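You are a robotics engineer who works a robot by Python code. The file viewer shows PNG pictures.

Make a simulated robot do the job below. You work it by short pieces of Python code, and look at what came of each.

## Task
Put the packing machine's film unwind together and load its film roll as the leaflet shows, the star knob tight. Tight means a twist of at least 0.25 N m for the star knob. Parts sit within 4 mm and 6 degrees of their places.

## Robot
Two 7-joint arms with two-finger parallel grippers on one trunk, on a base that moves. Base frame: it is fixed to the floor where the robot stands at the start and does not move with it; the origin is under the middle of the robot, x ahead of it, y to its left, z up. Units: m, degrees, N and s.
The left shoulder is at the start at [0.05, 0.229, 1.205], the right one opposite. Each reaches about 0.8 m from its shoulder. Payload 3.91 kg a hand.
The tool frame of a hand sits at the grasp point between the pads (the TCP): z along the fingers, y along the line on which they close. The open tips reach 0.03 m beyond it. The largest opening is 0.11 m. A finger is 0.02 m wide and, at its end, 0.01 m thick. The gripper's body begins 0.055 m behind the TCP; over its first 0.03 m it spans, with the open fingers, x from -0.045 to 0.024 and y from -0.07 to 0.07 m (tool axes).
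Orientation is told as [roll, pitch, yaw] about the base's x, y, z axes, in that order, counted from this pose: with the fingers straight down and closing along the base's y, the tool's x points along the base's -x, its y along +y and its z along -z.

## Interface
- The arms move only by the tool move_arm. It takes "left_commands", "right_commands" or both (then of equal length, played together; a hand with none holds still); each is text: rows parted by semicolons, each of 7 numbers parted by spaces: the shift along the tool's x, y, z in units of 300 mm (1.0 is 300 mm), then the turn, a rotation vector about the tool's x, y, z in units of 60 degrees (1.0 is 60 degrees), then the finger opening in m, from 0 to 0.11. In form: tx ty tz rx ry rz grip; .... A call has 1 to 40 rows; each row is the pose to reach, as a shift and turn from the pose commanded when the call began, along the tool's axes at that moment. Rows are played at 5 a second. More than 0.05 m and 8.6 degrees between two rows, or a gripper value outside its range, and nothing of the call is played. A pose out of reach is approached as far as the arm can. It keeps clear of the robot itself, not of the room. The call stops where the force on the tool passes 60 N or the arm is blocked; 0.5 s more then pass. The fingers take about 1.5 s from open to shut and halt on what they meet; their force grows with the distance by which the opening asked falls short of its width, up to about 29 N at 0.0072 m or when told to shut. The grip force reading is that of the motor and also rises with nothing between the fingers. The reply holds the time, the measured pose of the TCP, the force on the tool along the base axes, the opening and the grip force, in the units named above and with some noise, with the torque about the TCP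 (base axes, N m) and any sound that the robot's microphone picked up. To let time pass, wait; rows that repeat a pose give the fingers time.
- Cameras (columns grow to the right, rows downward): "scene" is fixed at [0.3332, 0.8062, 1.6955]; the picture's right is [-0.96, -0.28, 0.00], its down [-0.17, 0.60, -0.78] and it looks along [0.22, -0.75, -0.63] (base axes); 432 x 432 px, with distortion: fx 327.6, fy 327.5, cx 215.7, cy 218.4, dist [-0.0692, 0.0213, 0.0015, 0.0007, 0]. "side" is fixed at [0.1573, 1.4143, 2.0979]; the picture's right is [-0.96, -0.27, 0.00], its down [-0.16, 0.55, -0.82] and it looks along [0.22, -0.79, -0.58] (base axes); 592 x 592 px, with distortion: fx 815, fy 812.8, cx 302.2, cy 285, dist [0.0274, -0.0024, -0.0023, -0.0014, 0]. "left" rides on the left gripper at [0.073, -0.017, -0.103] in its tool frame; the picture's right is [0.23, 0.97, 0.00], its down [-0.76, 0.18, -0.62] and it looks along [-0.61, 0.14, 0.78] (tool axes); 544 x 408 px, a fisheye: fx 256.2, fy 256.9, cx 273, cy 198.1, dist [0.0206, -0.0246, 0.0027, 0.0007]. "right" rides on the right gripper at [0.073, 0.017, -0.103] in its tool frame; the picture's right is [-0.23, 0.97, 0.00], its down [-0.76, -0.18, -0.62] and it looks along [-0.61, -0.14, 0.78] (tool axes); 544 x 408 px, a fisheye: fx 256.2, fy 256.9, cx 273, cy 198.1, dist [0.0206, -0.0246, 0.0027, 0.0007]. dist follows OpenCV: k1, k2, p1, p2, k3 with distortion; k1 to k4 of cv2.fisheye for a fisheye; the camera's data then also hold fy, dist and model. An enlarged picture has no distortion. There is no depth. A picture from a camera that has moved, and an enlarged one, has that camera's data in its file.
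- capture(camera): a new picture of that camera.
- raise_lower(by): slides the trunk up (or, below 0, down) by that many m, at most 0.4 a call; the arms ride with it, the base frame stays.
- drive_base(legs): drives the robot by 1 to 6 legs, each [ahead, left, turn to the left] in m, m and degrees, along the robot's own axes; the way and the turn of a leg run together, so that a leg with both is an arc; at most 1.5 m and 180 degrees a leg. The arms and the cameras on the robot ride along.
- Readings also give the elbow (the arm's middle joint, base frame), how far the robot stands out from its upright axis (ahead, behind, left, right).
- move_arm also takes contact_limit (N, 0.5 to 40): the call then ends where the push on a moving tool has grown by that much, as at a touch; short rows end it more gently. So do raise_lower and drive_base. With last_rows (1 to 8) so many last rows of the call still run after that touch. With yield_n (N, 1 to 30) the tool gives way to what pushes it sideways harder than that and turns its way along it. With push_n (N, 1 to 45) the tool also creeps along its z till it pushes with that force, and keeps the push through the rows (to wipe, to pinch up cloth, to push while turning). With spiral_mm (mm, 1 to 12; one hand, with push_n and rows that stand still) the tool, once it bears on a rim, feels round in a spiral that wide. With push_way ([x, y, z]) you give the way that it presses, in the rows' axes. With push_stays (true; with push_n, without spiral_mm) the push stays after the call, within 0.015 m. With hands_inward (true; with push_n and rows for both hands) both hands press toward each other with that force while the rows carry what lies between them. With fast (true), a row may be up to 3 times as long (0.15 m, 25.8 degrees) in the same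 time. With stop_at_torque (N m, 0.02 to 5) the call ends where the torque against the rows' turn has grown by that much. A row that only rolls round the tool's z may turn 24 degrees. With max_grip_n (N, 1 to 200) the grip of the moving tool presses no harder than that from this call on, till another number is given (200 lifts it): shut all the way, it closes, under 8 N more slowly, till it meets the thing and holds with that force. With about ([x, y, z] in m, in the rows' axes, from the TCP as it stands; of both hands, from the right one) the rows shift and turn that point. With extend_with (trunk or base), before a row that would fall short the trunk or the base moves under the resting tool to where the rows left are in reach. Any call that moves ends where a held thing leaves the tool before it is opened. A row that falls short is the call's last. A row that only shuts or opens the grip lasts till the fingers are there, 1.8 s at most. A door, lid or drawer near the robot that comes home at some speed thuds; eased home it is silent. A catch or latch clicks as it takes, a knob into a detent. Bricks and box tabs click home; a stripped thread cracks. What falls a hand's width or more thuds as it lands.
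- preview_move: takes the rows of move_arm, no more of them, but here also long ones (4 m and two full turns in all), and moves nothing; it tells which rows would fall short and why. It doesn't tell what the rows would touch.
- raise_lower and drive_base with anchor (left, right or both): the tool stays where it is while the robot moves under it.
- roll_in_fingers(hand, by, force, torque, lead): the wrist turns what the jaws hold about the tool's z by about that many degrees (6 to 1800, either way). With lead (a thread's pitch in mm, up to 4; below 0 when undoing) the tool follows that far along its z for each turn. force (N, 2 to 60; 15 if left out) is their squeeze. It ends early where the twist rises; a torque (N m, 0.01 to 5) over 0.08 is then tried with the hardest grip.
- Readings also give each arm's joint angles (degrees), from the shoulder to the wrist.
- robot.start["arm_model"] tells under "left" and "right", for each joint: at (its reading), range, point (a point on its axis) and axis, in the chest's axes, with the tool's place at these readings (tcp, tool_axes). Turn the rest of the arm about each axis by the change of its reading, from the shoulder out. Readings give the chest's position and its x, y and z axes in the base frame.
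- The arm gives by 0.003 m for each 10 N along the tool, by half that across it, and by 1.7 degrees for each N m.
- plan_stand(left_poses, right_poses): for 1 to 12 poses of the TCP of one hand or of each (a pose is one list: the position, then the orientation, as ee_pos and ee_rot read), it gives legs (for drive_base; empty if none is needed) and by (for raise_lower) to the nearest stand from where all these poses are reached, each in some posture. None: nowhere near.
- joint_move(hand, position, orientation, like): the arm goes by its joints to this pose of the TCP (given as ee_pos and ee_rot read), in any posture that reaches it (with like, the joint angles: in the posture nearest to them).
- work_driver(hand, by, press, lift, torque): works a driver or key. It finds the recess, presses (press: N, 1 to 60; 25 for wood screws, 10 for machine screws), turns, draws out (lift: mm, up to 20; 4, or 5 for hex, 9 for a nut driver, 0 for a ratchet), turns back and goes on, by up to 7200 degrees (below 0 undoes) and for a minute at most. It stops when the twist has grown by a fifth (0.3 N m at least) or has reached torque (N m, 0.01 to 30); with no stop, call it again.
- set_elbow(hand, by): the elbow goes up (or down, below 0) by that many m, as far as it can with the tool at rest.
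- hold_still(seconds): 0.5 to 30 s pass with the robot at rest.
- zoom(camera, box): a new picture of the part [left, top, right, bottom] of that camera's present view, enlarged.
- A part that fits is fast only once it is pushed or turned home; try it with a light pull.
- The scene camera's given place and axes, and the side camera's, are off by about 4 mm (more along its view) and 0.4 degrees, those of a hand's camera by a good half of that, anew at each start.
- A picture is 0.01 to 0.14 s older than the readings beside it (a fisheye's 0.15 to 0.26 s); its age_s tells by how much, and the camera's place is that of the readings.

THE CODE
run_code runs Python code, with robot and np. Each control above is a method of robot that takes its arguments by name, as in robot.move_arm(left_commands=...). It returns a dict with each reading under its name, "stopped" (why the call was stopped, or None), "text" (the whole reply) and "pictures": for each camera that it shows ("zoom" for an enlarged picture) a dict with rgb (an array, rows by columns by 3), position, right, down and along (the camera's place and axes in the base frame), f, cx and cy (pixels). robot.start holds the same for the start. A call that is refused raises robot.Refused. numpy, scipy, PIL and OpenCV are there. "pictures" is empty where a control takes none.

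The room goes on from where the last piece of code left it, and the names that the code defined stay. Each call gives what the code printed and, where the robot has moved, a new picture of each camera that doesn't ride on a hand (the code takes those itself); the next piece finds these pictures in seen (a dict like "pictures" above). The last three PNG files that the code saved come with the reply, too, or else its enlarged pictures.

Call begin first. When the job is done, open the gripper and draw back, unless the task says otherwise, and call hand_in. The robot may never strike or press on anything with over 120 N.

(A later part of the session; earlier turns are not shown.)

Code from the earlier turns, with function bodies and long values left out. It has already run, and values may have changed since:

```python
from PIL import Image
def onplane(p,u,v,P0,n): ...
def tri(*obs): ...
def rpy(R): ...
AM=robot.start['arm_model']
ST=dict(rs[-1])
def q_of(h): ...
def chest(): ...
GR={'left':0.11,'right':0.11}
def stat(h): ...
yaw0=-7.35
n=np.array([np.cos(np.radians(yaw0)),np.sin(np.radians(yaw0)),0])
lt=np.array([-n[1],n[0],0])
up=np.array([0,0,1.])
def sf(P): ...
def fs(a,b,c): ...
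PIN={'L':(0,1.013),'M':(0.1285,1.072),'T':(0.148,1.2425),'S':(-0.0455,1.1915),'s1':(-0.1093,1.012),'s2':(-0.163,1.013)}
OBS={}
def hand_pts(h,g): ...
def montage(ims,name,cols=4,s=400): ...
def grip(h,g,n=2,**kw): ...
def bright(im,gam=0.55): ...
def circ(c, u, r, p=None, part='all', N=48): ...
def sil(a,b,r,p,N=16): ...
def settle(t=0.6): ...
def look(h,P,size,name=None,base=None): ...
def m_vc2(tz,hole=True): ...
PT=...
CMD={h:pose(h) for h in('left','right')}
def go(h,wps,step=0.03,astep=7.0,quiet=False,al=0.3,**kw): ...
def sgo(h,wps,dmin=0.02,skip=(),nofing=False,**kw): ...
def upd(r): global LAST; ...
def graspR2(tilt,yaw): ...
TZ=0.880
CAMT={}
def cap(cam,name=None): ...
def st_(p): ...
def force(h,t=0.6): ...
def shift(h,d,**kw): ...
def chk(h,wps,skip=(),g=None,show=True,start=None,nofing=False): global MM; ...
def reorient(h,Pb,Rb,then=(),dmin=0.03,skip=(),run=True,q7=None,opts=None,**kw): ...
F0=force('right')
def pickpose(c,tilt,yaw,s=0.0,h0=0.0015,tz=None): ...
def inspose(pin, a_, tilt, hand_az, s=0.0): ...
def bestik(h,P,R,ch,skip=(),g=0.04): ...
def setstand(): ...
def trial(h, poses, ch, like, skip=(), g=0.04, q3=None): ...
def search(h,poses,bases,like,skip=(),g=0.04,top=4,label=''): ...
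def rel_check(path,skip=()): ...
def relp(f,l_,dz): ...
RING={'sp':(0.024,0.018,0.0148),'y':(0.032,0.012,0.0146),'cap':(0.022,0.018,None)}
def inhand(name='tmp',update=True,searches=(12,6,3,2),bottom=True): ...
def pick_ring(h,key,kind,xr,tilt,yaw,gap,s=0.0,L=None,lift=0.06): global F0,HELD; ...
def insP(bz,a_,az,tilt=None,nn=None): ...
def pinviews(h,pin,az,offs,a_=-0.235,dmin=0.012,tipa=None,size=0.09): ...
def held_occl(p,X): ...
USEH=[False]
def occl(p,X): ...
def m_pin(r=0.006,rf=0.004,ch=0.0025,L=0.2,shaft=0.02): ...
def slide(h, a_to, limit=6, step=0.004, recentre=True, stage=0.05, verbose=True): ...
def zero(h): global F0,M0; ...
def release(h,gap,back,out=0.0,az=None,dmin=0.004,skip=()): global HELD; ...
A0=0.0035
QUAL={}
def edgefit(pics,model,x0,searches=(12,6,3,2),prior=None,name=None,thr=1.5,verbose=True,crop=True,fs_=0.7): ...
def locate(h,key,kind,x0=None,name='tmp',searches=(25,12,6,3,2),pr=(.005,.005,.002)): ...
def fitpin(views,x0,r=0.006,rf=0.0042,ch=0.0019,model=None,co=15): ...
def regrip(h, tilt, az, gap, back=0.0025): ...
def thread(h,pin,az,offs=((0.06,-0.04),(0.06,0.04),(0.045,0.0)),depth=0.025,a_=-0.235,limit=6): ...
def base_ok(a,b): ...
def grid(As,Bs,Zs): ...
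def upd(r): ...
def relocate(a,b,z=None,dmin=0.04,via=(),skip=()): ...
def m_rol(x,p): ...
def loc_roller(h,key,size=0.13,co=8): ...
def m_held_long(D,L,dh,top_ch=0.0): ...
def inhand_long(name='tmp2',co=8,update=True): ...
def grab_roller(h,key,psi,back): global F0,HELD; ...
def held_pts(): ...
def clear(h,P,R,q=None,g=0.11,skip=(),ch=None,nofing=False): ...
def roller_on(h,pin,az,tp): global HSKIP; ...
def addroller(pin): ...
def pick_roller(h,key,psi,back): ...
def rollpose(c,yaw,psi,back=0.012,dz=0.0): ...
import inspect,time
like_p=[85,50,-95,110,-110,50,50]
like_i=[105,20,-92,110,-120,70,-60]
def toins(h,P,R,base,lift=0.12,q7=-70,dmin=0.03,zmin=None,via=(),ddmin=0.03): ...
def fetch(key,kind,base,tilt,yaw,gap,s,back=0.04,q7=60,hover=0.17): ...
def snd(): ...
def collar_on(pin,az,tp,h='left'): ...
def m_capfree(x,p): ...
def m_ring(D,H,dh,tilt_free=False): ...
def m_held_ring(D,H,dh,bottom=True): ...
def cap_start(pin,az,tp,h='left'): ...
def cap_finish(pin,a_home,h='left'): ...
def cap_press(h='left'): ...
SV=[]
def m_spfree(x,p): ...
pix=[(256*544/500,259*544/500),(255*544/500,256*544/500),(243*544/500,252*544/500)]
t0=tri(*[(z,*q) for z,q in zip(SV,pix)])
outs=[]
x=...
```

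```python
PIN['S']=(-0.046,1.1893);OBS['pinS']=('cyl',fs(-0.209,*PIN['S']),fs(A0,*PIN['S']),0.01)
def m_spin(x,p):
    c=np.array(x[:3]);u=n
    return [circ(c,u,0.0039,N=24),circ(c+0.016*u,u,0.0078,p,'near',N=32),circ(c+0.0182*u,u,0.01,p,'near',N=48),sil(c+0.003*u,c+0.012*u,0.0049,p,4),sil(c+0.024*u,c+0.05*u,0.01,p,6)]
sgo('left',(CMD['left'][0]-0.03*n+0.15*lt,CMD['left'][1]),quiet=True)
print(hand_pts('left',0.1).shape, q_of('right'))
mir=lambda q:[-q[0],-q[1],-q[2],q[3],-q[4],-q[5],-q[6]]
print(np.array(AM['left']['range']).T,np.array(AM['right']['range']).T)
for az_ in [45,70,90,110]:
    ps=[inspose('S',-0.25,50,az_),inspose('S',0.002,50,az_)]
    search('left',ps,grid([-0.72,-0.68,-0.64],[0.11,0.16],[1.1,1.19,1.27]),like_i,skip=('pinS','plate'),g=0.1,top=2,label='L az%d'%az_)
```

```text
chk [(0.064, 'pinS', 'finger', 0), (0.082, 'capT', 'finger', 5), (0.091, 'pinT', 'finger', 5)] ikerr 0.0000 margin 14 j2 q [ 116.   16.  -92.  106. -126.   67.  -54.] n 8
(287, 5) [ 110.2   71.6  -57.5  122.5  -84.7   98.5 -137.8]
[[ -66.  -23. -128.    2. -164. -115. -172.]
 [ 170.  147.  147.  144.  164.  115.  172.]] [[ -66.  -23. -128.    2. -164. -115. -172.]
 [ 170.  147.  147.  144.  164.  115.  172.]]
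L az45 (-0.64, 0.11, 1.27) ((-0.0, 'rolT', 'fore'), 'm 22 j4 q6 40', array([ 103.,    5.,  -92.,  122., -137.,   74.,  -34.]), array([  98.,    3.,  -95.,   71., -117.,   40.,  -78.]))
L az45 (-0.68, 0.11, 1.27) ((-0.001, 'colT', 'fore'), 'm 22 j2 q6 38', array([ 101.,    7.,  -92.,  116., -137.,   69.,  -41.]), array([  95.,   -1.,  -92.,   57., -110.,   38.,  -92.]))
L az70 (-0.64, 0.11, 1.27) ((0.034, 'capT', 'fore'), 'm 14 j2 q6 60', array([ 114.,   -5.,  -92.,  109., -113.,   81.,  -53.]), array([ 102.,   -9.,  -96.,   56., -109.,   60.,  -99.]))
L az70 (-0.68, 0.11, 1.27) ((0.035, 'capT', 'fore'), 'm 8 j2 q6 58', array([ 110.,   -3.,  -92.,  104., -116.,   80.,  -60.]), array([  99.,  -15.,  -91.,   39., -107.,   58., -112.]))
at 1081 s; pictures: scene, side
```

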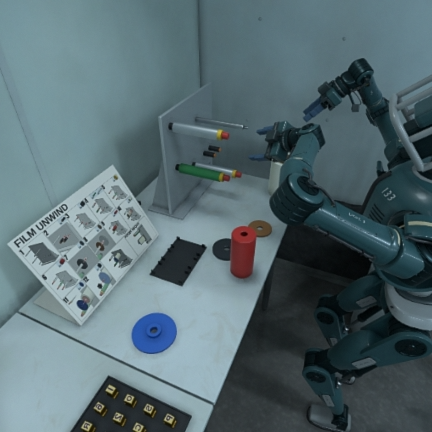

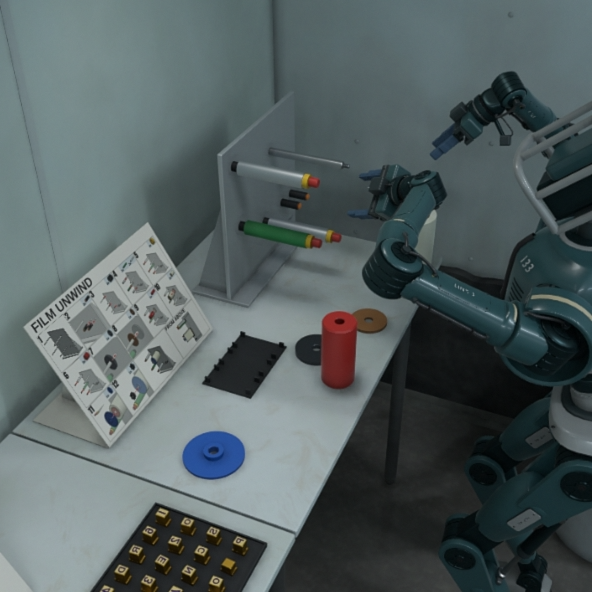

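```python
for az_ in [180,160,135,110,90]:
    ps=[inspose('S',-0.25,50,az_),inspose('S',0.002,50,az_)]
    for like in [[105,40,-92,110,-120,70,-60]]:
        search('right',ps,grid([-0.78,-0.72,-0.66],[0.12,0.19],[1.1,1.19,1.27]),like,skip=('pinS','plate'),g=0.1,top=2,label='R az%d'%az_)
```

```text
R az180 (-0.66, 0.19, 1.1) ((0.06, 'film', 'upper'), 'm 12 j4 q6 22', array([ 115.,  101.,  -92.,  132.,  -37.,   26., -128.]), array([  99.,   58.,  -88.,   77.,  -16.,   32., -158.]))
R az180 (-0.72, 0.19, 1.1) ((0.05, 'film', 'fore'), 'm 10 j7 q6 23', array([ 110.,   90.,  -92.,  122.,  -31.,   23., -136.]), array([  97.,   45.,  -84.,   56.,  -16.,   40., -162.]))
R az160 (-0.72, 0.19, 1.1) ((0.068, 'film', 'upper'), 'm 18 j7 q6 38', array([ 120.,   85.,  -92.,  119.,  -56.,   40., -120.]), array([ 103.,   42.,  -85.,   52.,  -39.,   49., -154.]))
R az160 (-0.66, 0.19, 1.1) ((0.07, 'film', 'upper'), 'm 16 j4 q6 37', array([ 127.,   94.,  -92.,  128.,  -57.,   44., -114.]), array([ 108.,   55.,  -91.,   74.,  -41.,   42., -146.]))
R az135 (-0.72, 0.19, 1.1) ((0.089, 'film', 'upper'), 'm 20 j7 q6 55', array([ 129.,   76.,  -92.,  115.,  -70.,   60., -117.]), array([ 111.,   36.,  -90.,   48.,  -59.,   60., -152.]))
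R az135 (-0.72, 0.19, 1.19) ((0.111, 'film', 'finger'), 'm 19 j4 q6 45', array([ 115.,   83.,  -92.,  125.,  -78.,   50., -118.]), array([ 101.,   42.,  -88.,   60.,  -63.,   50., -151.]))
R az110 (-0.66, 0.19, 1.1) ((0.092, 'film', 'upper'), 'm 21 j4 q6 68', array([ 141.,   71.,  -92.,  123.,  -75.,   82., -115.]), array([ 121.,   40.,  -97.,   69.,  -78.,   68., -142.]))
R az110 (-0.66, 0.12, 1.1) ((0.095, 'film', 'upper'), 'm 20 j4 q6 66', array([ 141.,   59.,  -92.,  124.,  -77.,   78., -102.]), array([ 121.,   33.,  -97.,   70.,  -81.,   66., -133.]))
R az90 (-0.66, 0.12, 1.1) ((0.097, 'film', 'upper'), 'm 23 j4 q6 77', array([ 142.,   48.,  -92.,  121.,  -80.,   92., -107.]), array([ 123.,   26.,  -99.,   67.,  -91.,   77., -138.]))
R az90 (-0.66, 0.19, 1.1) ((0.097, 'film', 'upper'), 'm 21 j6 q6 77', array([ 142.,   61.,  -92.,  123.,  -81.,   94., -118.]), array([ 123.,   34.,  -98.,   68.,  -91.,   77., -145.]))
at 1081 s; pictures: none, as the robot has not moved
```

```python
like_r=[85,50,-95,110,-110,50,-50]
def mandpose(c,yaw,tilt=60,zc=0.0785,off=0.012):
    R=graspR2(tilt,yaw);return np.array([c[0],c[1],TZ+zc])-R@[0,0,off],R
def grid2(As,Bs,Zs): return [(a,b,z) for a in As for b in Bs for z in Zs]
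m2=fs(-0.33,0.57,TZ)
for yaw in [-7,15]:
    P,R=mandpose(PT['mand'],yaw);P2,R2=mandpose(m2,yaw)
    search('right',[(P-0.1*R[:,2],R),(P,R),(P+[0,0,0.03],R)],grid2([-1.0,-0.94],[0.4,0.52,0.64],[1.1,1.19]),like_r,skip=('mand',),g=0.1,top=3,label='mand y%d'%yaw)
o=OBS.pop('mand')
for k in ['dark','brown']:
  for yaw in [-25,-7,15]:
    P,R=pickpose(PT[k],50,yaw,0.0)
    search('right',[(P+[0,0,0.17],R),(P,R)],grid2([-0.97,-0.9],[0.3,0.42,0.54],[1.1,1.19]),like_r,skip=(k,'table'),g=0.11,top=2,label='%s y%d'%(k,yaw))
OBS['mand']=o
```

```text
mand y-7 (-1.0, 0.64, 1.1) ((0.056, 'dark', 'finger'), 'm 19 j5 q6 45', array([  96.,   67.,  -95.,  117., -141.,   56.,   68.]), array([  93.,   55.,  -96.,   96., -140.,   47.,   64.]))
mand y-7 (-1.0, 0.4, 1.1) ((0.056, 'dark', 'finger'), 'm 14 j5 q6 66', array([  96.,   25.,  -95.,  108., -146.,   81.,   90.]), array([  93.,   20.,  -96.,   87., -146.,   67.,   83.]))
mand y-7 (-1.0, 0.52, 1.1) ((0.056, 'dark', 'finger'), 'm 14 j5 q6 58', array([  96.,   47.,  -95.,  117., -146.,   71.,   82.]), array([  93.,   39.,  -96.,   96., -146.,   59.,   76.]))
mand y15 (-1.0, 0.52, 1.1) ((0.052, 'dark', 'finger'), 'm 30 j4 q6 33', array([  96.,   61.,  -95.,  114., -129.,   41.,   50.]), array([  93.,   46.,  -96.,   94., -128.,   35.,   47.]))
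mand y15 (-1.0, 0.64, 1.1) ((0.052, 'dark', 'finger'), 'm 31 j3 q6 24', array([  96.,   75.,  -95.,  106., -103.,   31.,   17.]), array([  93.,   59.,  -96.,   89., -103.,   28.,   17.]))
mand y15 (-0.94, 0.64, 1.1) ((0.052, 'dark', 'finger'), 'm 25 j4 q6 26', array([  97.,   85.,  -95.,  119., -107.,   33.,   22.]), array([  93.,   69.,  -96.,  104., -113.,   30.,   28.]))
dark y-25 (-0.97, 0.42, 1.1) ((0.039, 'rack', 'finger'), 'm 26 j3 q6 66', array([ 104.,   17.,  -95.,   67., -124.,   76.,   71.]), array([  89.,   17., -102.,   68., -137.,   66.,   86.]))
dark y-25 (-0.97, 0.54, 1.1) ((0.039, 'rack', 'finger'), 'm 26 j5 q6 59', array([ 104.,   33.,  -95.,   73., -123.,   70.,   63.]), array([  89.,   34., -101.,   75., -138.,   59.,   79.]))
dark y-7 (-0.97, 0.54, 1.1) ((0.05, 'brown', 'finger'), 'm 28 j3 q6 43', array([ 105.,   40.,  -95.,   76., -112.,   57.,   43.]), array([  88.,   41., -100.,   78., -131.,   43.,   59.]))
dark y-7 (-0.97, 0.42, 1.1) ((0.05, 'brown', 'finger'), 'm 26 j3 q6 51', array([ 104.,   25.,  -95.,   73., -117.,   63.,   56.]), array([  89.,   26., -102.,   75., -135.,   51.,   71.]))
dark y15 (-0.97, 0.3, 1.19) ((0.04, 'brown', 'body'), 'm 28 j3 q6 32', array([  94.,   16.,  -95.,   68., -116.,   46.,   42.]), array([  77.,   12., -100.,   58., -132.,   32.,   51.]))
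dark y15 (-0.97, 0.42, 1.19) ((0.04, 'brown', 'body'), 'm 29 j3 q6 26', array([  94.,   33.,  -95.,   75., -108.,   42.,   30.]), array([  77.,   29.,  -99.,   66., -124.,   26.,   38.]))
brown y-25 (-0.97, 0.54, 1.1) ((0.051, 'dark', 'finger'), 'm 25 j5 q6 51', array([ 107.,   60.,  -95.,   91., -120.,   67.,   53.]), array([  89.,   61., -102.,   92., -139.,   51.,   71.]))
brown y-25 (-0.97, 0.3, 1.1) ((0.051, 'dark', 'finger'), 'm 22 j5 q6 74', array([ 107.,   30.,  -95.,   92., -124.,   84.,   80.]), array([  91.,   30., -104.,   93., -142.,   74.,   95.]))
brown y-7 (-0.97, 0.42, 1.1) ((0.057, 'dark', 'finger'), 'm 26 j5 q6 47', array([ 107.,   55.,  -95.,   97., -115.,   62.,   49.]), array([  89.,   55., -101.,   98., -138.,   47.,   66.]))
brown y-7 (-0.97, 0.54, 1.1) ((0.057, 'dark', 'finger'), 'm 26 j3 q6 34', array([ 107.,   65.,  -95.,   88., -104.,   55.,   28.]), array([  89.,   66., -102.,   90., -123.,   34.,   43.]))
brown y15 (-0.97, 0.54, 1.1) ((0.074, 'dark', 'finger'), 'm 28 j3 q6 30', array([107.,  66., -95.,  77., -75.,  52., -14.]), array([  88.,   67., -100.,   79.,  -72.,   30.,  -21.]))
brown y15 (-0.97, 0.3, 1.1) ((0.074, 'dark', 'finger'), 'm 27 j3 q6 38', array([ 107.,   46.,  -95.,   94., -103.,   52.,   34.]), array([  89.,   46., -101.,   96., -128.,   38.,   49.]))
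at 1081 s; pictures: none, as the robot has not moved
```

```python
for yaw in [-7,-25]:
    P,R=mandpose(PT['mand'],yaw);P2,R2=mandpose(m2,yaw)
    search('left',[(P-0.08*R[:,2]+[0,0,0.1],R),(P-0.08*R[:,2],R),(P,R),(P+[0,0,0.03],R),(P2+[0,0,0.03],R),(P2,R),(P2-0.08*R[:,2],R)],grid([-1.02,-0.96],[0.24,0.3],[1.05,1.12]),like_p,skip=('mand',),g=0.105,top=3,label='mand y%d'%yaw)
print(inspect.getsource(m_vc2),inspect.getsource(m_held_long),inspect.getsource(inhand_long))
```

```text
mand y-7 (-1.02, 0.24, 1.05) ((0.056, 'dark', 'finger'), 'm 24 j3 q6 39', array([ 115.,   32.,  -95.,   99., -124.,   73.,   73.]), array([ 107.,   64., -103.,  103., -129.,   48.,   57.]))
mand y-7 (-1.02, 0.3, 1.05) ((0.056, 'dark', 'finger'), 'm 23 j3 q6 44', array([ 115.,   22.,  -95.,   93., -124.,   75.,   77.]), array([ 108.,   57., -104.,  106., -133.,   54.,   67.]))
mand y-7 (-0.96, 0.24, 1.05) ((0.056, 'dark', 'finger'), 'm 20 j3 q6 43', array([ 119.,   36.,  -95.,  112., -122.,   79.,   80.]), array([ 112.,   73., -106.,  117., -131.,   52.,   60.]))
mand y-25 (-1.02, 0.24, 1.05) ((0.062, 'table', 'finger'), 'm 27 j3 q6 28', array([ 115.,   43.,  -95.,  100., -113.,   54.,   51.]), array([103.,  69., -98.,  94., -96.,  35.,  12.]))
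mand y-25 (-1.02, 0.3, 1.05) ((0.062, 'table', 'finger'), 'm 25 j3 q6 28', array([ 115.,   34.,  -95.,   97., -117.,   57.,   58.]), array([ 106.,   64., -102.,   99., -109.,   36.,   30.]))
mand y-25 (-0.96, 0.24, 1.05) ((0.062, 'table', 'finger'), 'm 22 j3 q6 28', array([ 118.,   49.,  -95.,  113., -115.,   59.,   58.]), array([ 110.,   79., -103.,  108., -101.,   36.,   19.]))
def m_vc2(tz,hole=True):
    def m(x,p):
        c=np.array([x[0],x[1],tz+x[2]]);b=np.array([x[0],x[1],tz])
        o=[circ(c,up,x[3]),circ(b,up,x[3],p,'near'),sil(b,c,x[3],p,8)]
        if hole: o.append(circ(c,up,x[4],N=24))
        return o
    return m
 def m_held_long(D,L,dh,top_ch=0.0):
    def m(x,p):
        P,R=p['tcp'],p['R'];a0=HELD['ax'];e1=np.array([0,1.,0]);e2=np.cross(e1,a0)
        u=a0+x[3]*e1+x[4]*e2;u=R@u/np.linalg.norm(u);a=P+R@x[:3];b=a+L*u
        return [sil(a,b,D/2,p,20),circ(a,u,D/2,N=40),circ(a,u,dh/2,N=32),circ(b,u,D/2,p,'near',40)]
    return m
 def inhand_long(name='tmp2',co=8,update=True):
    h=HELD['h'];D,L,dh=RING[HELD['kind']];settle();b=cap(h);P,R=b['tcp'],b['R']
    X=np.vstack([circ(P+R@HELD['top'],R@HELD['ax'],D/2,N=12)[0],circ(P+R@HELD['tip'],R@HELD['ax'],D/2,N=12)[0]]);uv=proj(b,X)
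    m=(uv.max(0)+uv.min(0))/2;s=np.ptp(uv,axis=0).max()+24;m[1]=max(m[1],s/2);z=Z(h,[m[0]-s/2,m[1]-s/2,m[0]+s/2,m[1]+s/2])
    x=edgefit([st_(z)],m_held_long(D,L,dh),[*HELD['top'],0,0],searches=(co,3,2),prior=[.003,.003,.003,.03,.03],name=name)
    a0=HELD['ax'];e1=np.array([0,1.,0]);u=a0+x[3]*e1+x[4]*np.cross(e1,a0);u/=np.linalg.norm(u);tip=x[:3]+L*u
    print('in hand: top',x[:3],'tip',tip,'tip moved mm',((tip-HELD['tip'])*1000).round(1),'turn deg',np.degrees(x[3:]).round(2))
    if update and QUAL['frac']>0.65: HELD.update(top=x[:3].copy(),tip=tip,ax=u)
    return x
at 1081 s; pictures: none, as the robot has not moved
```

```python
relocate(-1.01,0.27,1.18,via=[(-0.9,0.27)])
P,R=mandpose(PT['mand'],-15);GR['left']=0.105
reorient('left',P-0.12*R[:,2]+[0,0,0.12],R,q7=60)
relocate(-1.01,0.27,1.08)
sgo('left',(P-0.09*R[:,2]+[0,0,0.02],R),dmin=0.02,al=0)
settle();b=cap('left','l');z=look('left',np.array([*PT['mand'][:2],TZ+0.085]),0.15,base=b)
x=edgefit([z],m_vc2(TZ),[*PT['mand'][:2],0.159,0.0375,0.0115],searches=(12,6,3,2),prior=[.005,.005,.004,.001,.002],name='tmp');print(x,QUAL)
```

```text
drive check (0.085, 'capT', 'finger', 'left')
base [-1.0086  0.2679  1.1752] -7.0
0 with ok 0.111 0.0 [ 56.  41.  37.  29.  19.  31. 109.] [  80.   35.  -66.  115. -145.   84.   63.]
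left pos [0.3421, 0.1223, 1.1431] rot [0.5, 60.2, 165.2] F [0.1, 0.2, 0.6] M [-0.02, 0.01, 0.01] gap 0.1056 gf 0.0 q [78.1, 35.1, -65.0, 114.8, -146.2, 83.1, 62.0] elb [0.1362, 0.4445, 1.1315] chz 1.1795
drive check (0.063, 'mand', 'finger', 'left')
base [-1.0101  0.268   1.0756] -7.0
chk [(0.042, 'mand', 'finger', 1), (0.127, 'table', 'finger', 1), (0.157, 'dark', 'finger', 1)] ikerr 0.0000 margin 17 j5 q [  79.   33.  -68.  109. -147.   79.   61.] n 2
left pos [0.369, 0.1145, 1.031] rot [0.6, 59.6, 165.2] F [-0.4, -0.2, 0.2] M [-0.02, 0.0, -0.02] gap 0.1056 gf 0.1 q [78.9, 33.3, -67.0, 108.4, -146.2, 78.7, 60.6] elb [0.1384, 0.4352, 1.0317] chz 1.0756
fit n,medres [(86, 112, 0.34)]
[0.4553 0.09   0.1583 0.0379 0.0104] {'frac': np.float64(0.7678571428571429), 'res': 0.34007739614522015}
at 1091 s; pictures: scene, side, l.png, tmp.png
```

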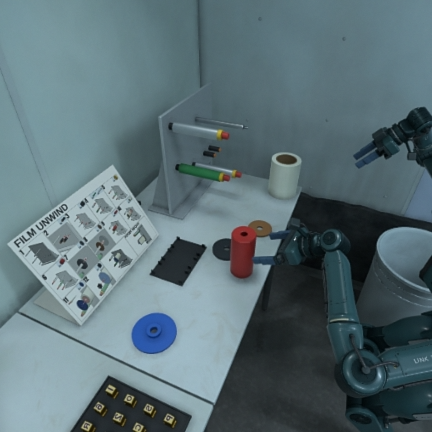

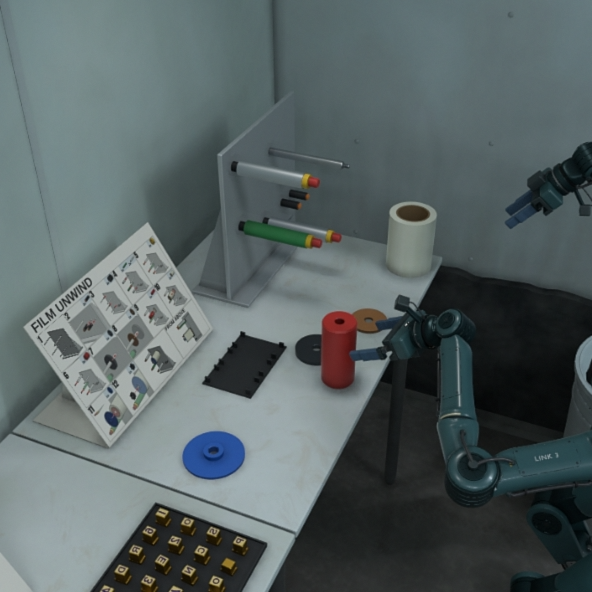

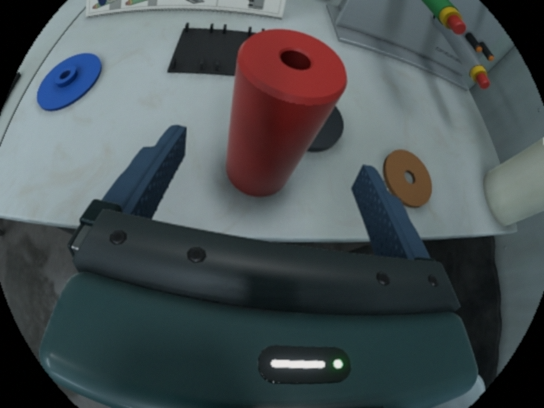

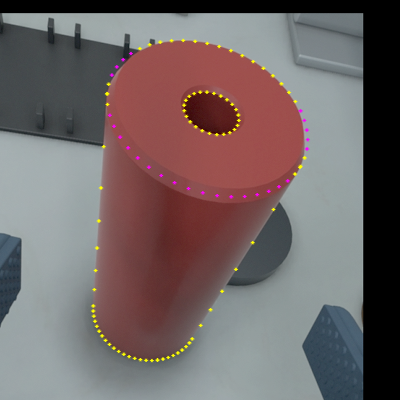

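```python
def m_mandfree(x,p):
    b=np.array([x[0],x[1],TZ]);H,r,ch,rh,cb=x[2:7];c=b+[0,0,H]
    return [circ(c,up,r-ch),circ(c-ch*up,up,r,p,'near'),circ(b+cb*up,up,r,p,'near'),sil(b+0.01*up,c-0.01*up,r,p,12),circ(c,up,rh,N=24)]
x=edgefit([st_(z)],m_mandfree,[*x[:2],0.16,0.0378,0.0025,0.012,0.001],searches=(4,3,2),prior=[.005,.005,.004,.001,.001,.002,.001],name='tmp',thr=1.0);print(x,QUAL)
mc=x[:2].copy()
```

```text
fit n,medres [(140, 144, 0.37)]
[0.4559 0.0897 0.1592 0.039  0.0032 0.0121 0.0011] {'frac': np.float64(0.9722222222222222), 'res': 0.36869955556512646}
at 1091 s; pictures: tmp.png
```

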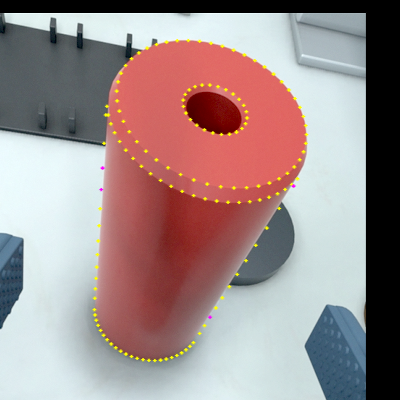

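```python
mc=np.array([0.4553,0.0900]);OBS['mand']=('cyl',np.array([*mc,TZ]),np.array([*mc,TZ+0.16]),0.038)
P,R=mandpose(mc,-15,zc=0.08)
print(clear('left',P,R,None,0.105)[:3])
zero('left')
sgo('left',(P,R),dmin=0.003,step=0.008,al=0,contact_limit=4)
settle();b=cap('left','l')
```

```text
[(0.01, 'mand', 'body'), (0.059, 'dark', 'finger'), (0.063, 'table', 'finger')]
chk [(0.01, 'mand', 'body', 5), (0.059, 'dark', 'finger', 5), (0.063, 'table', 'finger', 5)] ikerr 0.0000 margin 11 j5 q [  75.   26.  -71.   89. -153.   64.   58.] n 6
left pos [0.4453, 0.094, 0.9658] rot [0.6, 59.7, 165.2] F [0.0, 0.7, 0.4] M [0.01, 0.0, -0.02] gap 0.1056 gf 0.1 q [74.2, 25.8, -70.3, 88.6, -152.5, 64.2, 57.1] elb [0.1482, 0.3991, 1.0041] chz 1.0756
at 1098 s; pictures: scene, side, l.png
```

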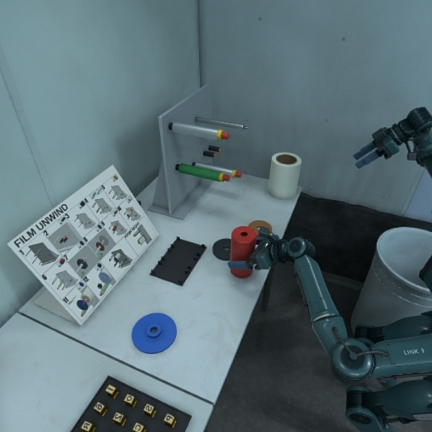

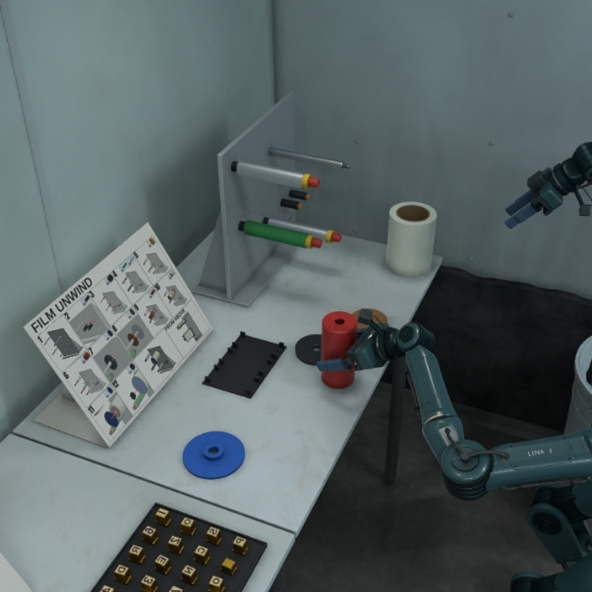

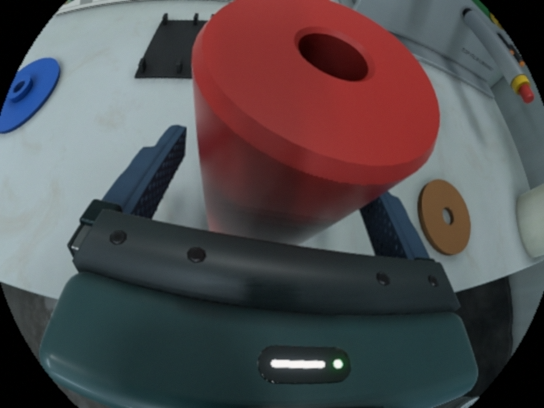

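```python
h='left';zero(h)
grip(h,0.085,2);grip(h,0.079,2);grip(h,0.0,4);print((force(h)-F0).round(1));stat(h)
P,R=CMD[h];RING['mand']=(0.076,0.16,0.024)
HELD={'h':h,'kind':'mand','ax':R.T@(-up),'top':R.T@(np.array([*mc,TZ+0.16])-P),'L':0.16};HELD['top'][1]=0;HELD['tip']=HELD['top']+0.16*HELD['ax'];OBS.pop('mand')
shift(h,[0,0,0.02],step=0.005);settle();print((force(h)-F0).round(1),np.array(ST[h+'_moment'])-M0);stat(h);b=cap(h,'l')
```

```text
[-0.2 -0.4 -0.2]
left pos [0.445, 0.0938, 0.9662] rot [-0.2, 59.5, 164.5] F [0.1, 0.3, -0.3] M [0.03, 0.01, -0.02] gap 0.0735 gf 29.2 q [74.4, 25.7, -70.4, 88.5, -152.3, 64.5, 56.8] elb [0.1479, 0.3936, 1.0048] chz 1.0756
[-0.  -0.2 -4.3] [0.0125 0.06   0.0075]
left pos [0.4453, 0.0923, 0.9846] rot [-0.2, 59.4, 164.5] F [0.4, 0.5, -4.5] M [0.0, 0.06, 0.02] gap 0.0735 gf 28.6 q [76.2, 25.4, -69.4, 88.5, -150.3, 66.1, 55.5] elb [0.1517, 0.3948, 1.014] chz 1.0756
at 1107 s; pictures: scene, side, l.png
```

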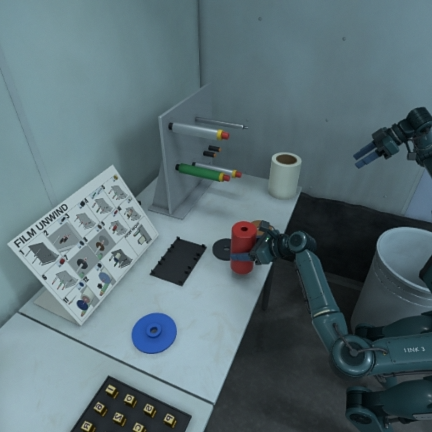

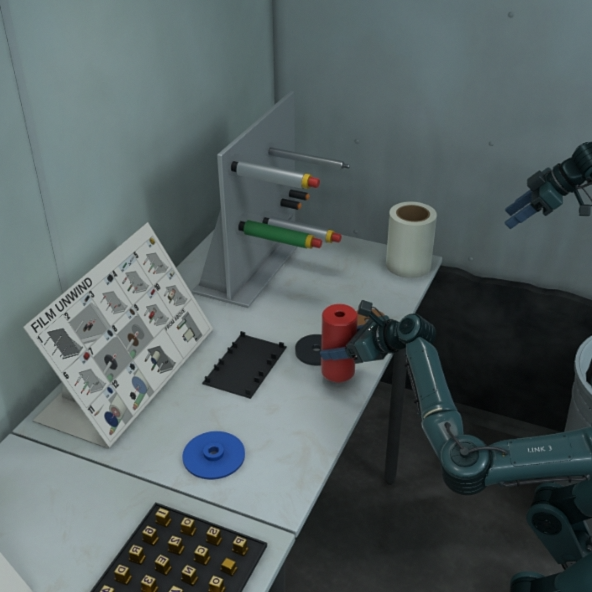

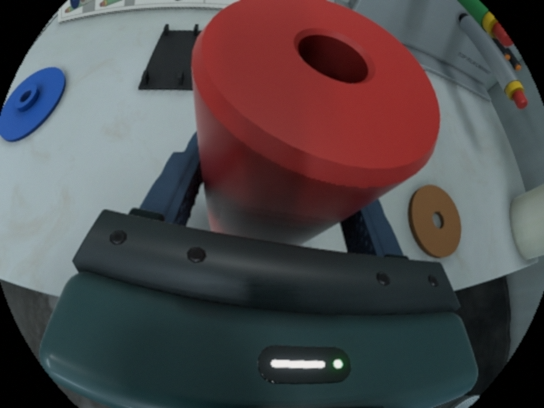

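```python
P2,R2=mandpose(m2,-15,zc=0.08)
sgo(h,[(P2+[0,0,0.02],R2),(P2+[0,0,0.005],R2)],dmin=0.003,step=0.02,al=0)
shift(h,[0,0,-0.009],step=0.001,contact_limit=5);print((force(h)-F0).round(1),CMD[h][0]-P2)
```

```text
chk [(0.005, 'table', 'held', 11), (0.03, 'dark', 'held', 0), (0.06, 'blue', 'held', 10)] ikerr 0.0000 margin 14 j5 q [  72.   52.  -65.   88. -131.   46.   34.] n 12
left pos [0.4852, 0.3067, 0.9711] rot [-0.2, 59.4, 164.5] F [-0.4, 0.0, -4.4] M [0.01, 0.05, -0.02] gap 0.0735 gf 28.7 q [71.9, 51.7, -65.1, 86.9, -130.4, 46.2, 33.0] elb [0.0851, 0.5206, 1.0177] chz 1.0768
STOPPED: stopped in row 9 (left hand): the force on the tool changed by as much as was asked; the commanded pose now lies on the row's line, as far along as the tool got
[-0.3 -0.5 -2.2] [ 0.      0.     -0.0001]
at 1113 s; pictures: scene, side
```

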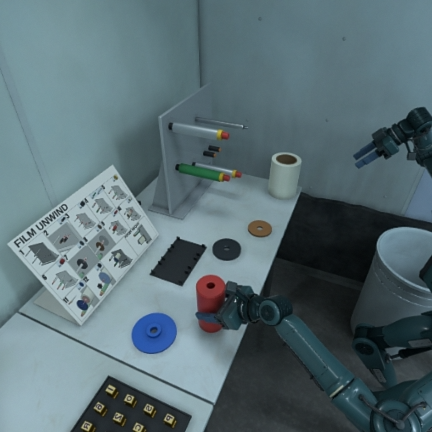

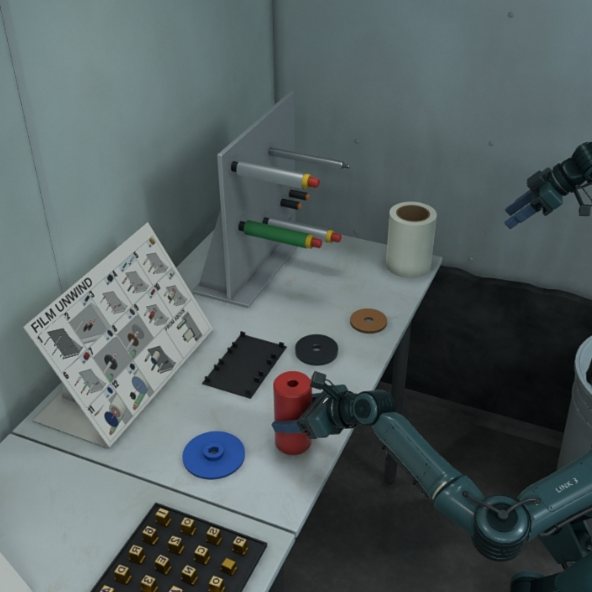

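```python
shift(h,[0,0,-0.0005]);grip(h,0.08,2);grip(h,0.105,2);HELD={}
PT['mand']=(m2[0],m2[1],0.16,0.0375);OBS['mand']=('cyl',m2.copy(),m2+[0,0,0.16],0.038)
P,R=CMD[h]
sgo(h,[(P-0.1*R[:,2],R)],dmin=0.003,step=0.015,quiet=True)
sgo(h,[(P-0.1*R[:,2]+[0,0,0.15],R),(relp(0.42,0.30,0.14),graspR2(60,yaw0),0.05)],dmin=0.02)
print(rpy(CMD['right'][1]),sf(CMD['right'][0])-sf(chest()[0]))
```

```text
chk [(0.015, 'mand', 'finger', 0), (0.073, 'table', 'finger', 0), (0.089, 'blue', 'finger', 0)] ikerr 0.0000 margin 32 j5 q [  72.   67.  -61.  109. -128.   53.   40.] n 5
chk [(0.048, 'mand', 'finger', 0), (0.131, 'table', 'finger', 0), (0.177, 'blue', 'finger', 0)] ikerr 0.0000 margin 19 j6 q [ 101.   68.  -47.  124. -105.   96.   49.] n 17
left pos [0.2382, 0.3362, 1.2179] rot [-0.5, 59.9, 172.0] F [-0.4, 0.2, -0.2] M [0.01, -0.02, -0.01] gap 0.0499 gf 0.1 q [100.0, 68.0, -46.4, 124.2, -105.9, 95.7, 48.1] elb [0.0184, 0.5781, 1.1157] chz 1.08
[ -0.1 -42.2   3.4] [ 0.3871 -0.2855  0.0941]
at 1121 s; pictures: scene, side
```

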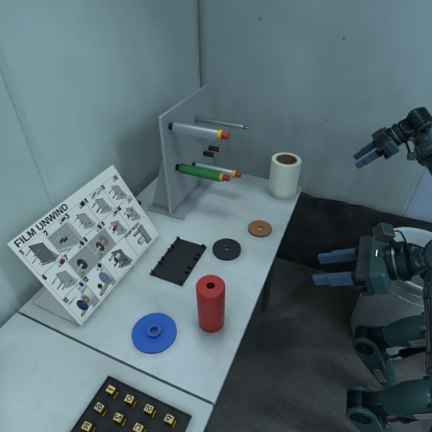

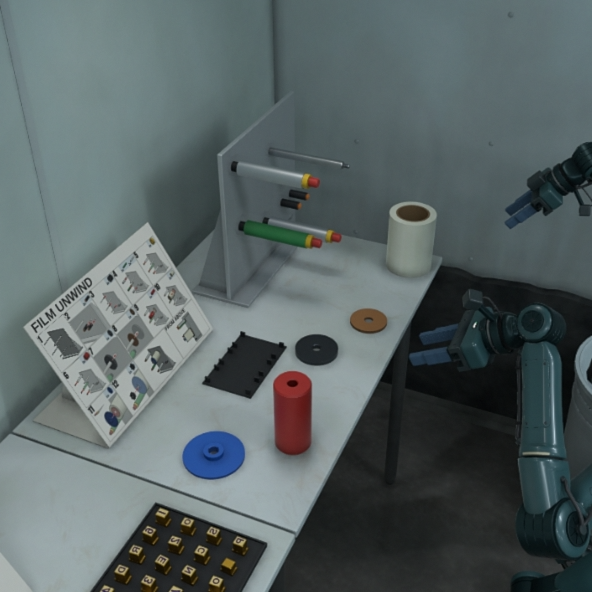

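```python
relocate(-0.95,0.5,1.13)
h='right'
P,R=pickpose(PT['dark'],50,-7,0.0);GR[h]=0.11
reorient(h,P+[0,0,0.2]-0.05*n,R,q7=45)
sgo(h,(P+[0,0,0.07],R),dmin=0.02,step=0.02,al=0)
settle();b=cap(h,'r');z=look(h,np.array([*PT['dark'][:2],TZ+0.005]),0.13,'a',base=b)
```

```text
drive check (0.231, 'film', 'finger', 'right')
base [-0.9506  0.5019  1.1249] -6.99
0 with no 0.128 0.2698 [15. 55.  4. 15.  4. 18.  4.] [ 118.   32. -124.  114. -160.   68. -168.]
-1 with no 0.128 0.599 [4. 4. 4. 4. 4. 4. 4.] [ 118.   32. -124.  114. -160.   68. -168.]
1 with ok 0.128 0.0 [60. 65. 62. 22. 34. 18. 42.] [  84.   42.  -62.   96. -130.   81.   47.]
right pos [0.4578, 0.0222, 1.1085] rot [-0.1, 49.7, 173.1] F [0.0, -0.8, -0.4] M [0.01, -0.01, -0.02] gap 0.11 gf 0.1 q [85.4, 42.8, -63.1, 95.8, -128.6, 80.3, 46.9] elb [0.1043, -0.1424, 1.1078] chz 1.1192
chk [(0.063, 'dark', 'finger', 6), (0.073, 'table', 'finger', 6), (0.085, 'rack', 'finger', 6)] ikerr 0.0000 margin 25 j5 q [  74.   39.  -69.   86. -139.   64.   49.] n 7
right pos [0.5067, 0.0163, 0.9794] rot [0.2, 49.8, 173.5] F [-0.3, 0.3, -0.4] M [-0.02, 0.03, 0.02] gap 0.11 gf 0.1 q [73.0, 39.2, -67.8, 86.0, -139.4, 64.0, 48.0] elb [0.11, -0.1256, 1.0512] chz 1.1193
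at 1133 s; pictures: scene, side, r.png, a.png
```

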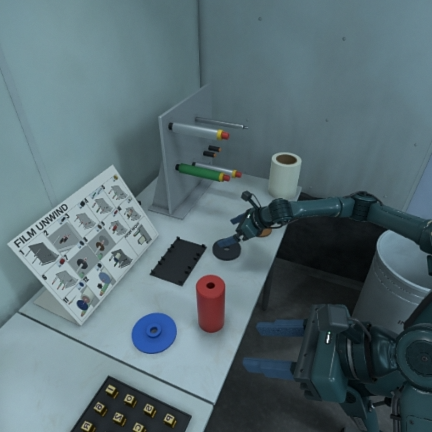

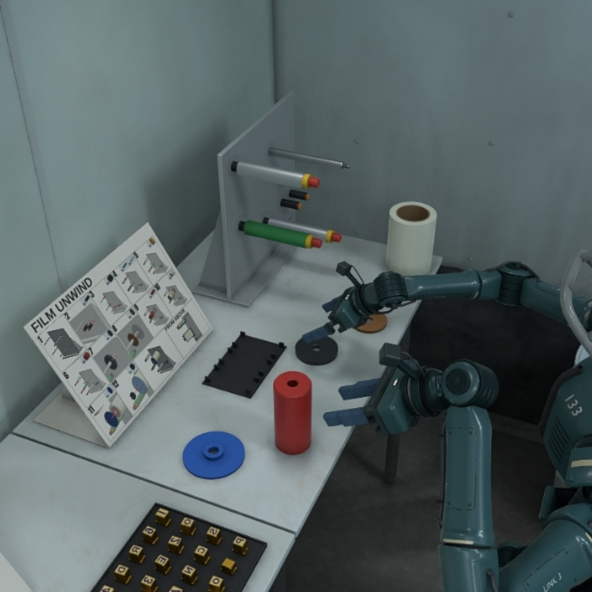

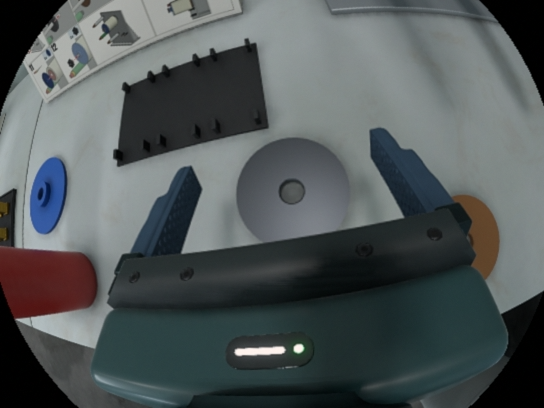

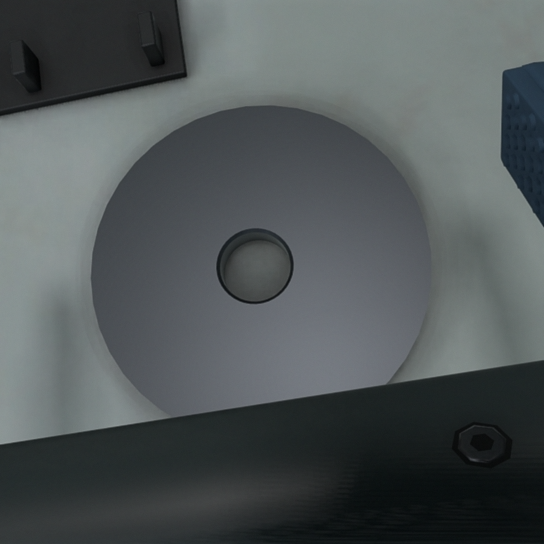

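```python
def m_discfree(H):
    def m(x,p):
        c=np.array([x[0],x[1],TZ+H]);return [circ(c,up,x[2]/2,N=64),circ(c,up,x[3]/2,N=32)]
    return m
USEH[0]=True
x=edgefit([z],m_discfree(0.01),[*PT['dark'][:2],0.1,0.0225],searches=(12,6,3,2),prior=[.005,.005,.004,.003],name='tmp');print(x,QUAL)
USEH[0]=False
print(CAMT)
```

```text
fit n,medres [(78, 79, 0.08)]
[0.5251 0.0142 0.1004 0.0228] {'frac': np.float64(0.9873417721518988), 'res': 0.08196887248787477}
{'right': (array([ 0.0772,  0.0134, -0.1054]), array([[-0.2279, -0.7618, -0.6064],
       [ 0.9737, -0.1771, -0.1435],
       [ 0.0019, -0.6231,  0.7821]])), 'left': (array([ 0.0732, -0.019 , -0.1015]), array([[ 0.2317, -0.7593, -0.6081],
       [ 0.9728,  0.1799,  0.146 ],
       [-0.0015, -0.6254,  0.7803]]))}
at 1133 s; pictures: tmp.png
```

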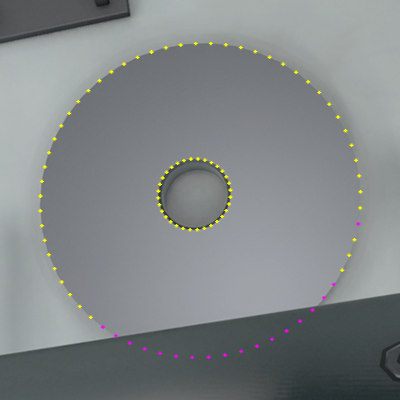

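```python
RING['dark']=(0.1002,0.01,0.0227);RING['brown']=(0.09,0.008,0.0227)
xr=np.array([0.5251,0.0142,TZ])
P,R=pickpose(xr,50,-7,0,0.018);sgo(h,(P,R),dmin=0.002,skip=('dark',),step=0.01,al=0,quiet=True)
xr=locate(h,'dark','dark',xr,searches=(12,6,3,2),pr=(.003,.003,.002));print(xr,QUAL, R.T@(xr-CMD[h][0]))
b=cap(h,'r')
```

```text
chk [(0.019, 'table', 'finger', 2), (0.056, 'rack', 'finger', 2), (0.061, 'brown', 'finger', 2)] ikerr 0.0000 margin 19 j5 q [  68.   38.  -69.   84. -145.   59.   51.] n 3
fit n,medres [(79, 81, 0.1)]
[0.5251 0.0128 0.8807] {'frac': np.float64(0.9753086419753086), 'res': 0.09735875479343785} [-0.0232  0.0014  0.0413]
at 1135 s; pictures: scene, side, tmp.png, r.png
```

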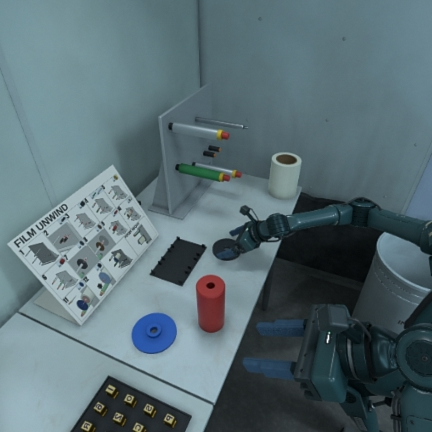

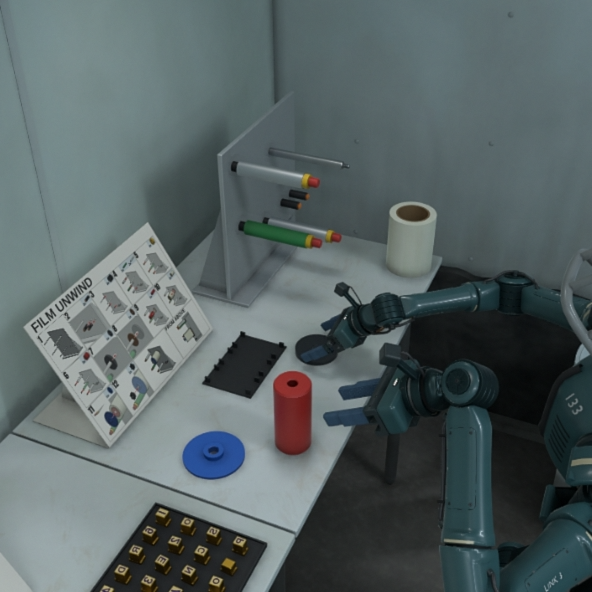

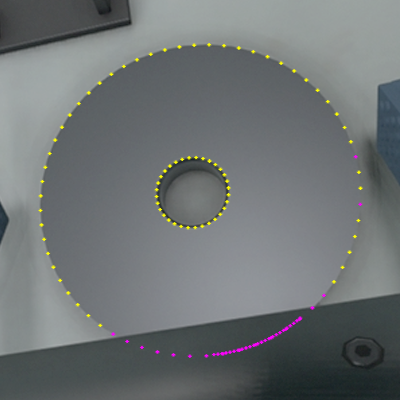

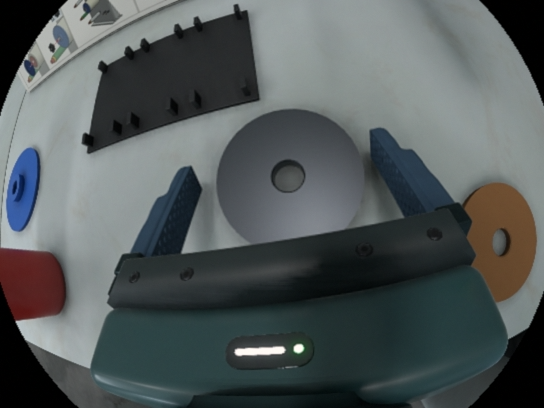

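```python
def pick_disc(h,key,kind,xr,tilt,yaw,s=0.0,lift=0.06):
    global HELD,F0
    D,H,dh=RING[kind]
    P,R=pickpose(xr,tilt,yaw,s,0.014,xr[2]);go(h,(P,R),step=0.004,al=0,quiet=True)
    go(h,(P-[0,0,0.018],R),step=0.0015,contact_limit=2.5,al=0,quiet=True)
    hh=CMD[h][0][2]-P[2]+0.014;print('corner height at touch %.4f'%hh,bool(LAST['stopped']))
    assert hh<0.004
    shift(h,[0,0,0.0011]);zero(h)
    grip(h,min(D+0.004,0.11),1);grip(h,0.0,4);print('F',(force(h)-F0).round(1));stat(h)
    P,R=CMD[h];HELD={'h':h,'kind':kind,'ax':R.T@(-up),'top':R.T@(xr+[0,0,H]-P),'L':H};HELD['top'][1]=0
    inhand();OBS.pop(key,None)
    shift(h,[0,0,0.012],step=0.006);shift(h,[0,0,lift-0.012],step=0.02);stat(h);print('F',(force(h)-F0).round(1))
    return inhand('tmp2')
pick_disc(h,'dark','dark',xr,50,-7);print(HELD)
```

```text
STOPPED: stopped in row 12 (right hand): the force on the tool changed by as much as was asked; the commanded pose now lies on the row's line, as far along as the tool g
corner height at touch -0.0006 True
F [-0.1  1.4  0.2]
right pos [0.5082, 0.016, 0.9081] rot [0.0, 50.0, 173.3] F [0.2, 0.1, 0.8] M [0.01, -0.03, 0.04] gap 0.0995 gf 29.0 q [66.2, 38.1, -70.2, 82.8, -146.0, 56.1, 51.8] elb [0.1065, -0.1196, 1.0251] chz 1.1226
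fit n,medres [(81, 81, 0.08)]
in hand: top [-0.0027 -0.0002  0.0226] moved mm [ 0.1 -0.2 -1.3] tilt 0.1
right pos [0.5095, 0.0146, 0.9689] rot [0.1, 49.7, 173.3] F [0.4, -0.2, -8.0] M [-0.01, 0.08, 0.04] gap 0.0995 gf 29.0 q [71.6, 38.7, -67.7, 85.0, -140.4, 62.5, 48.1] elb [0.1123, -0.1233, 1.0489] chz 1.123
F [ 0.5 -0.1 -6.8]
fit n,medres [(81, 81, 0.12)]
in hand: top [-0.0028 -0.0002  0.0226] moved mm [-0.1 -0.  -0. ] tilt 0.6
{'h': 'right', 'kind': 'dark', 'ax': array([-0.766 , -0.    ,  0.6428]), 'top': array([-0.0028, -0.0002,  0.0226]), 'L': 0.01, 'tip': array([-0.0104, -0.0002,  0.029 ])}
at 1148 s; pictures: scene, side, tmp.png, tmp2.png
```

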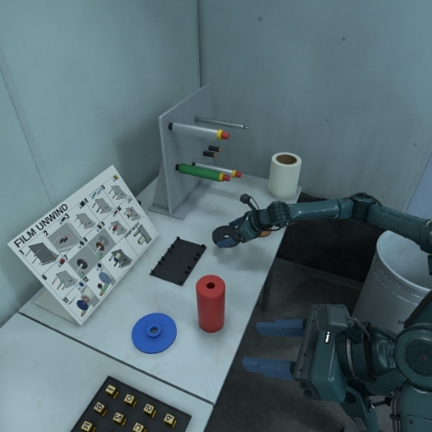

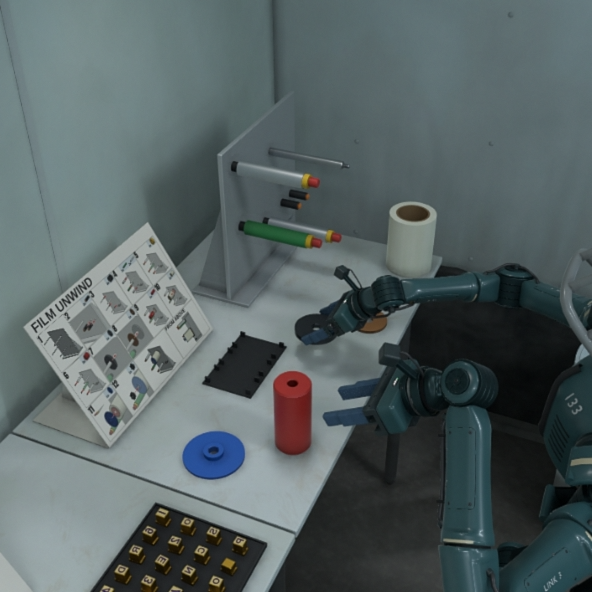

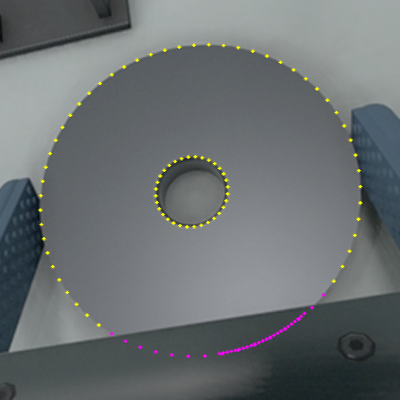

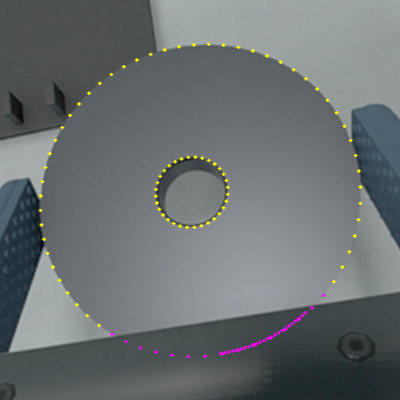

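```python
RING['dark']=(0.1002,0.012,0.0227);HELD['L']=0.012;HELD['tip']=HELD['top']+0.012*HELD['ax']
az=120;pin='S'
sgo(h,[(CMD[h][0]+[0,0,0.08]-0.03*n,CMD[h][1]),(CMD[h][0]+[0,0,0.17]-0.1*n,CMD[h][1])],dmin=0.02,quiet=True)
P,R=insP(PIN[pin],-0.26,az)
c=sf(chest()[0]);Pr=P+(fs(c[0],c[1],0)-fs(-0.73,0.19,0))
wp=reorient(h,Pr,R,q7=-115,run=False)
d,e,q=chk(h,wp);print(q)
```

```text
chk [(0.06, 'rack', 'held', 0), (0.075, 'table', 'held', 0), (0.098, 'brown', 'held', 0)] ikerr 0.0000 margin 24 j5 q [  87.   47.  -59.  106. -126.   88.   50.] n 11
0 with ok 0.173 0.0 [74. 71. 68. 26. 40. 28. 56.] [  96.   69.  -53.  118.  -85.   81. -116.]
chk [(0.173, 'capM', 'held', 0), (0.182, 'pinM', 'held', 0), (0.184, 'colM', 'held', 0)] ikerr 0.0000 margin 26 j4 q [  96.   69.  -53.  118.  -85.   81. -116.] n 20
[  95.7452   68.7908  -52.8733  117.9801  -85.3108   80.9998 -115.5542]
at 1150 s; pictures: scene, side
```

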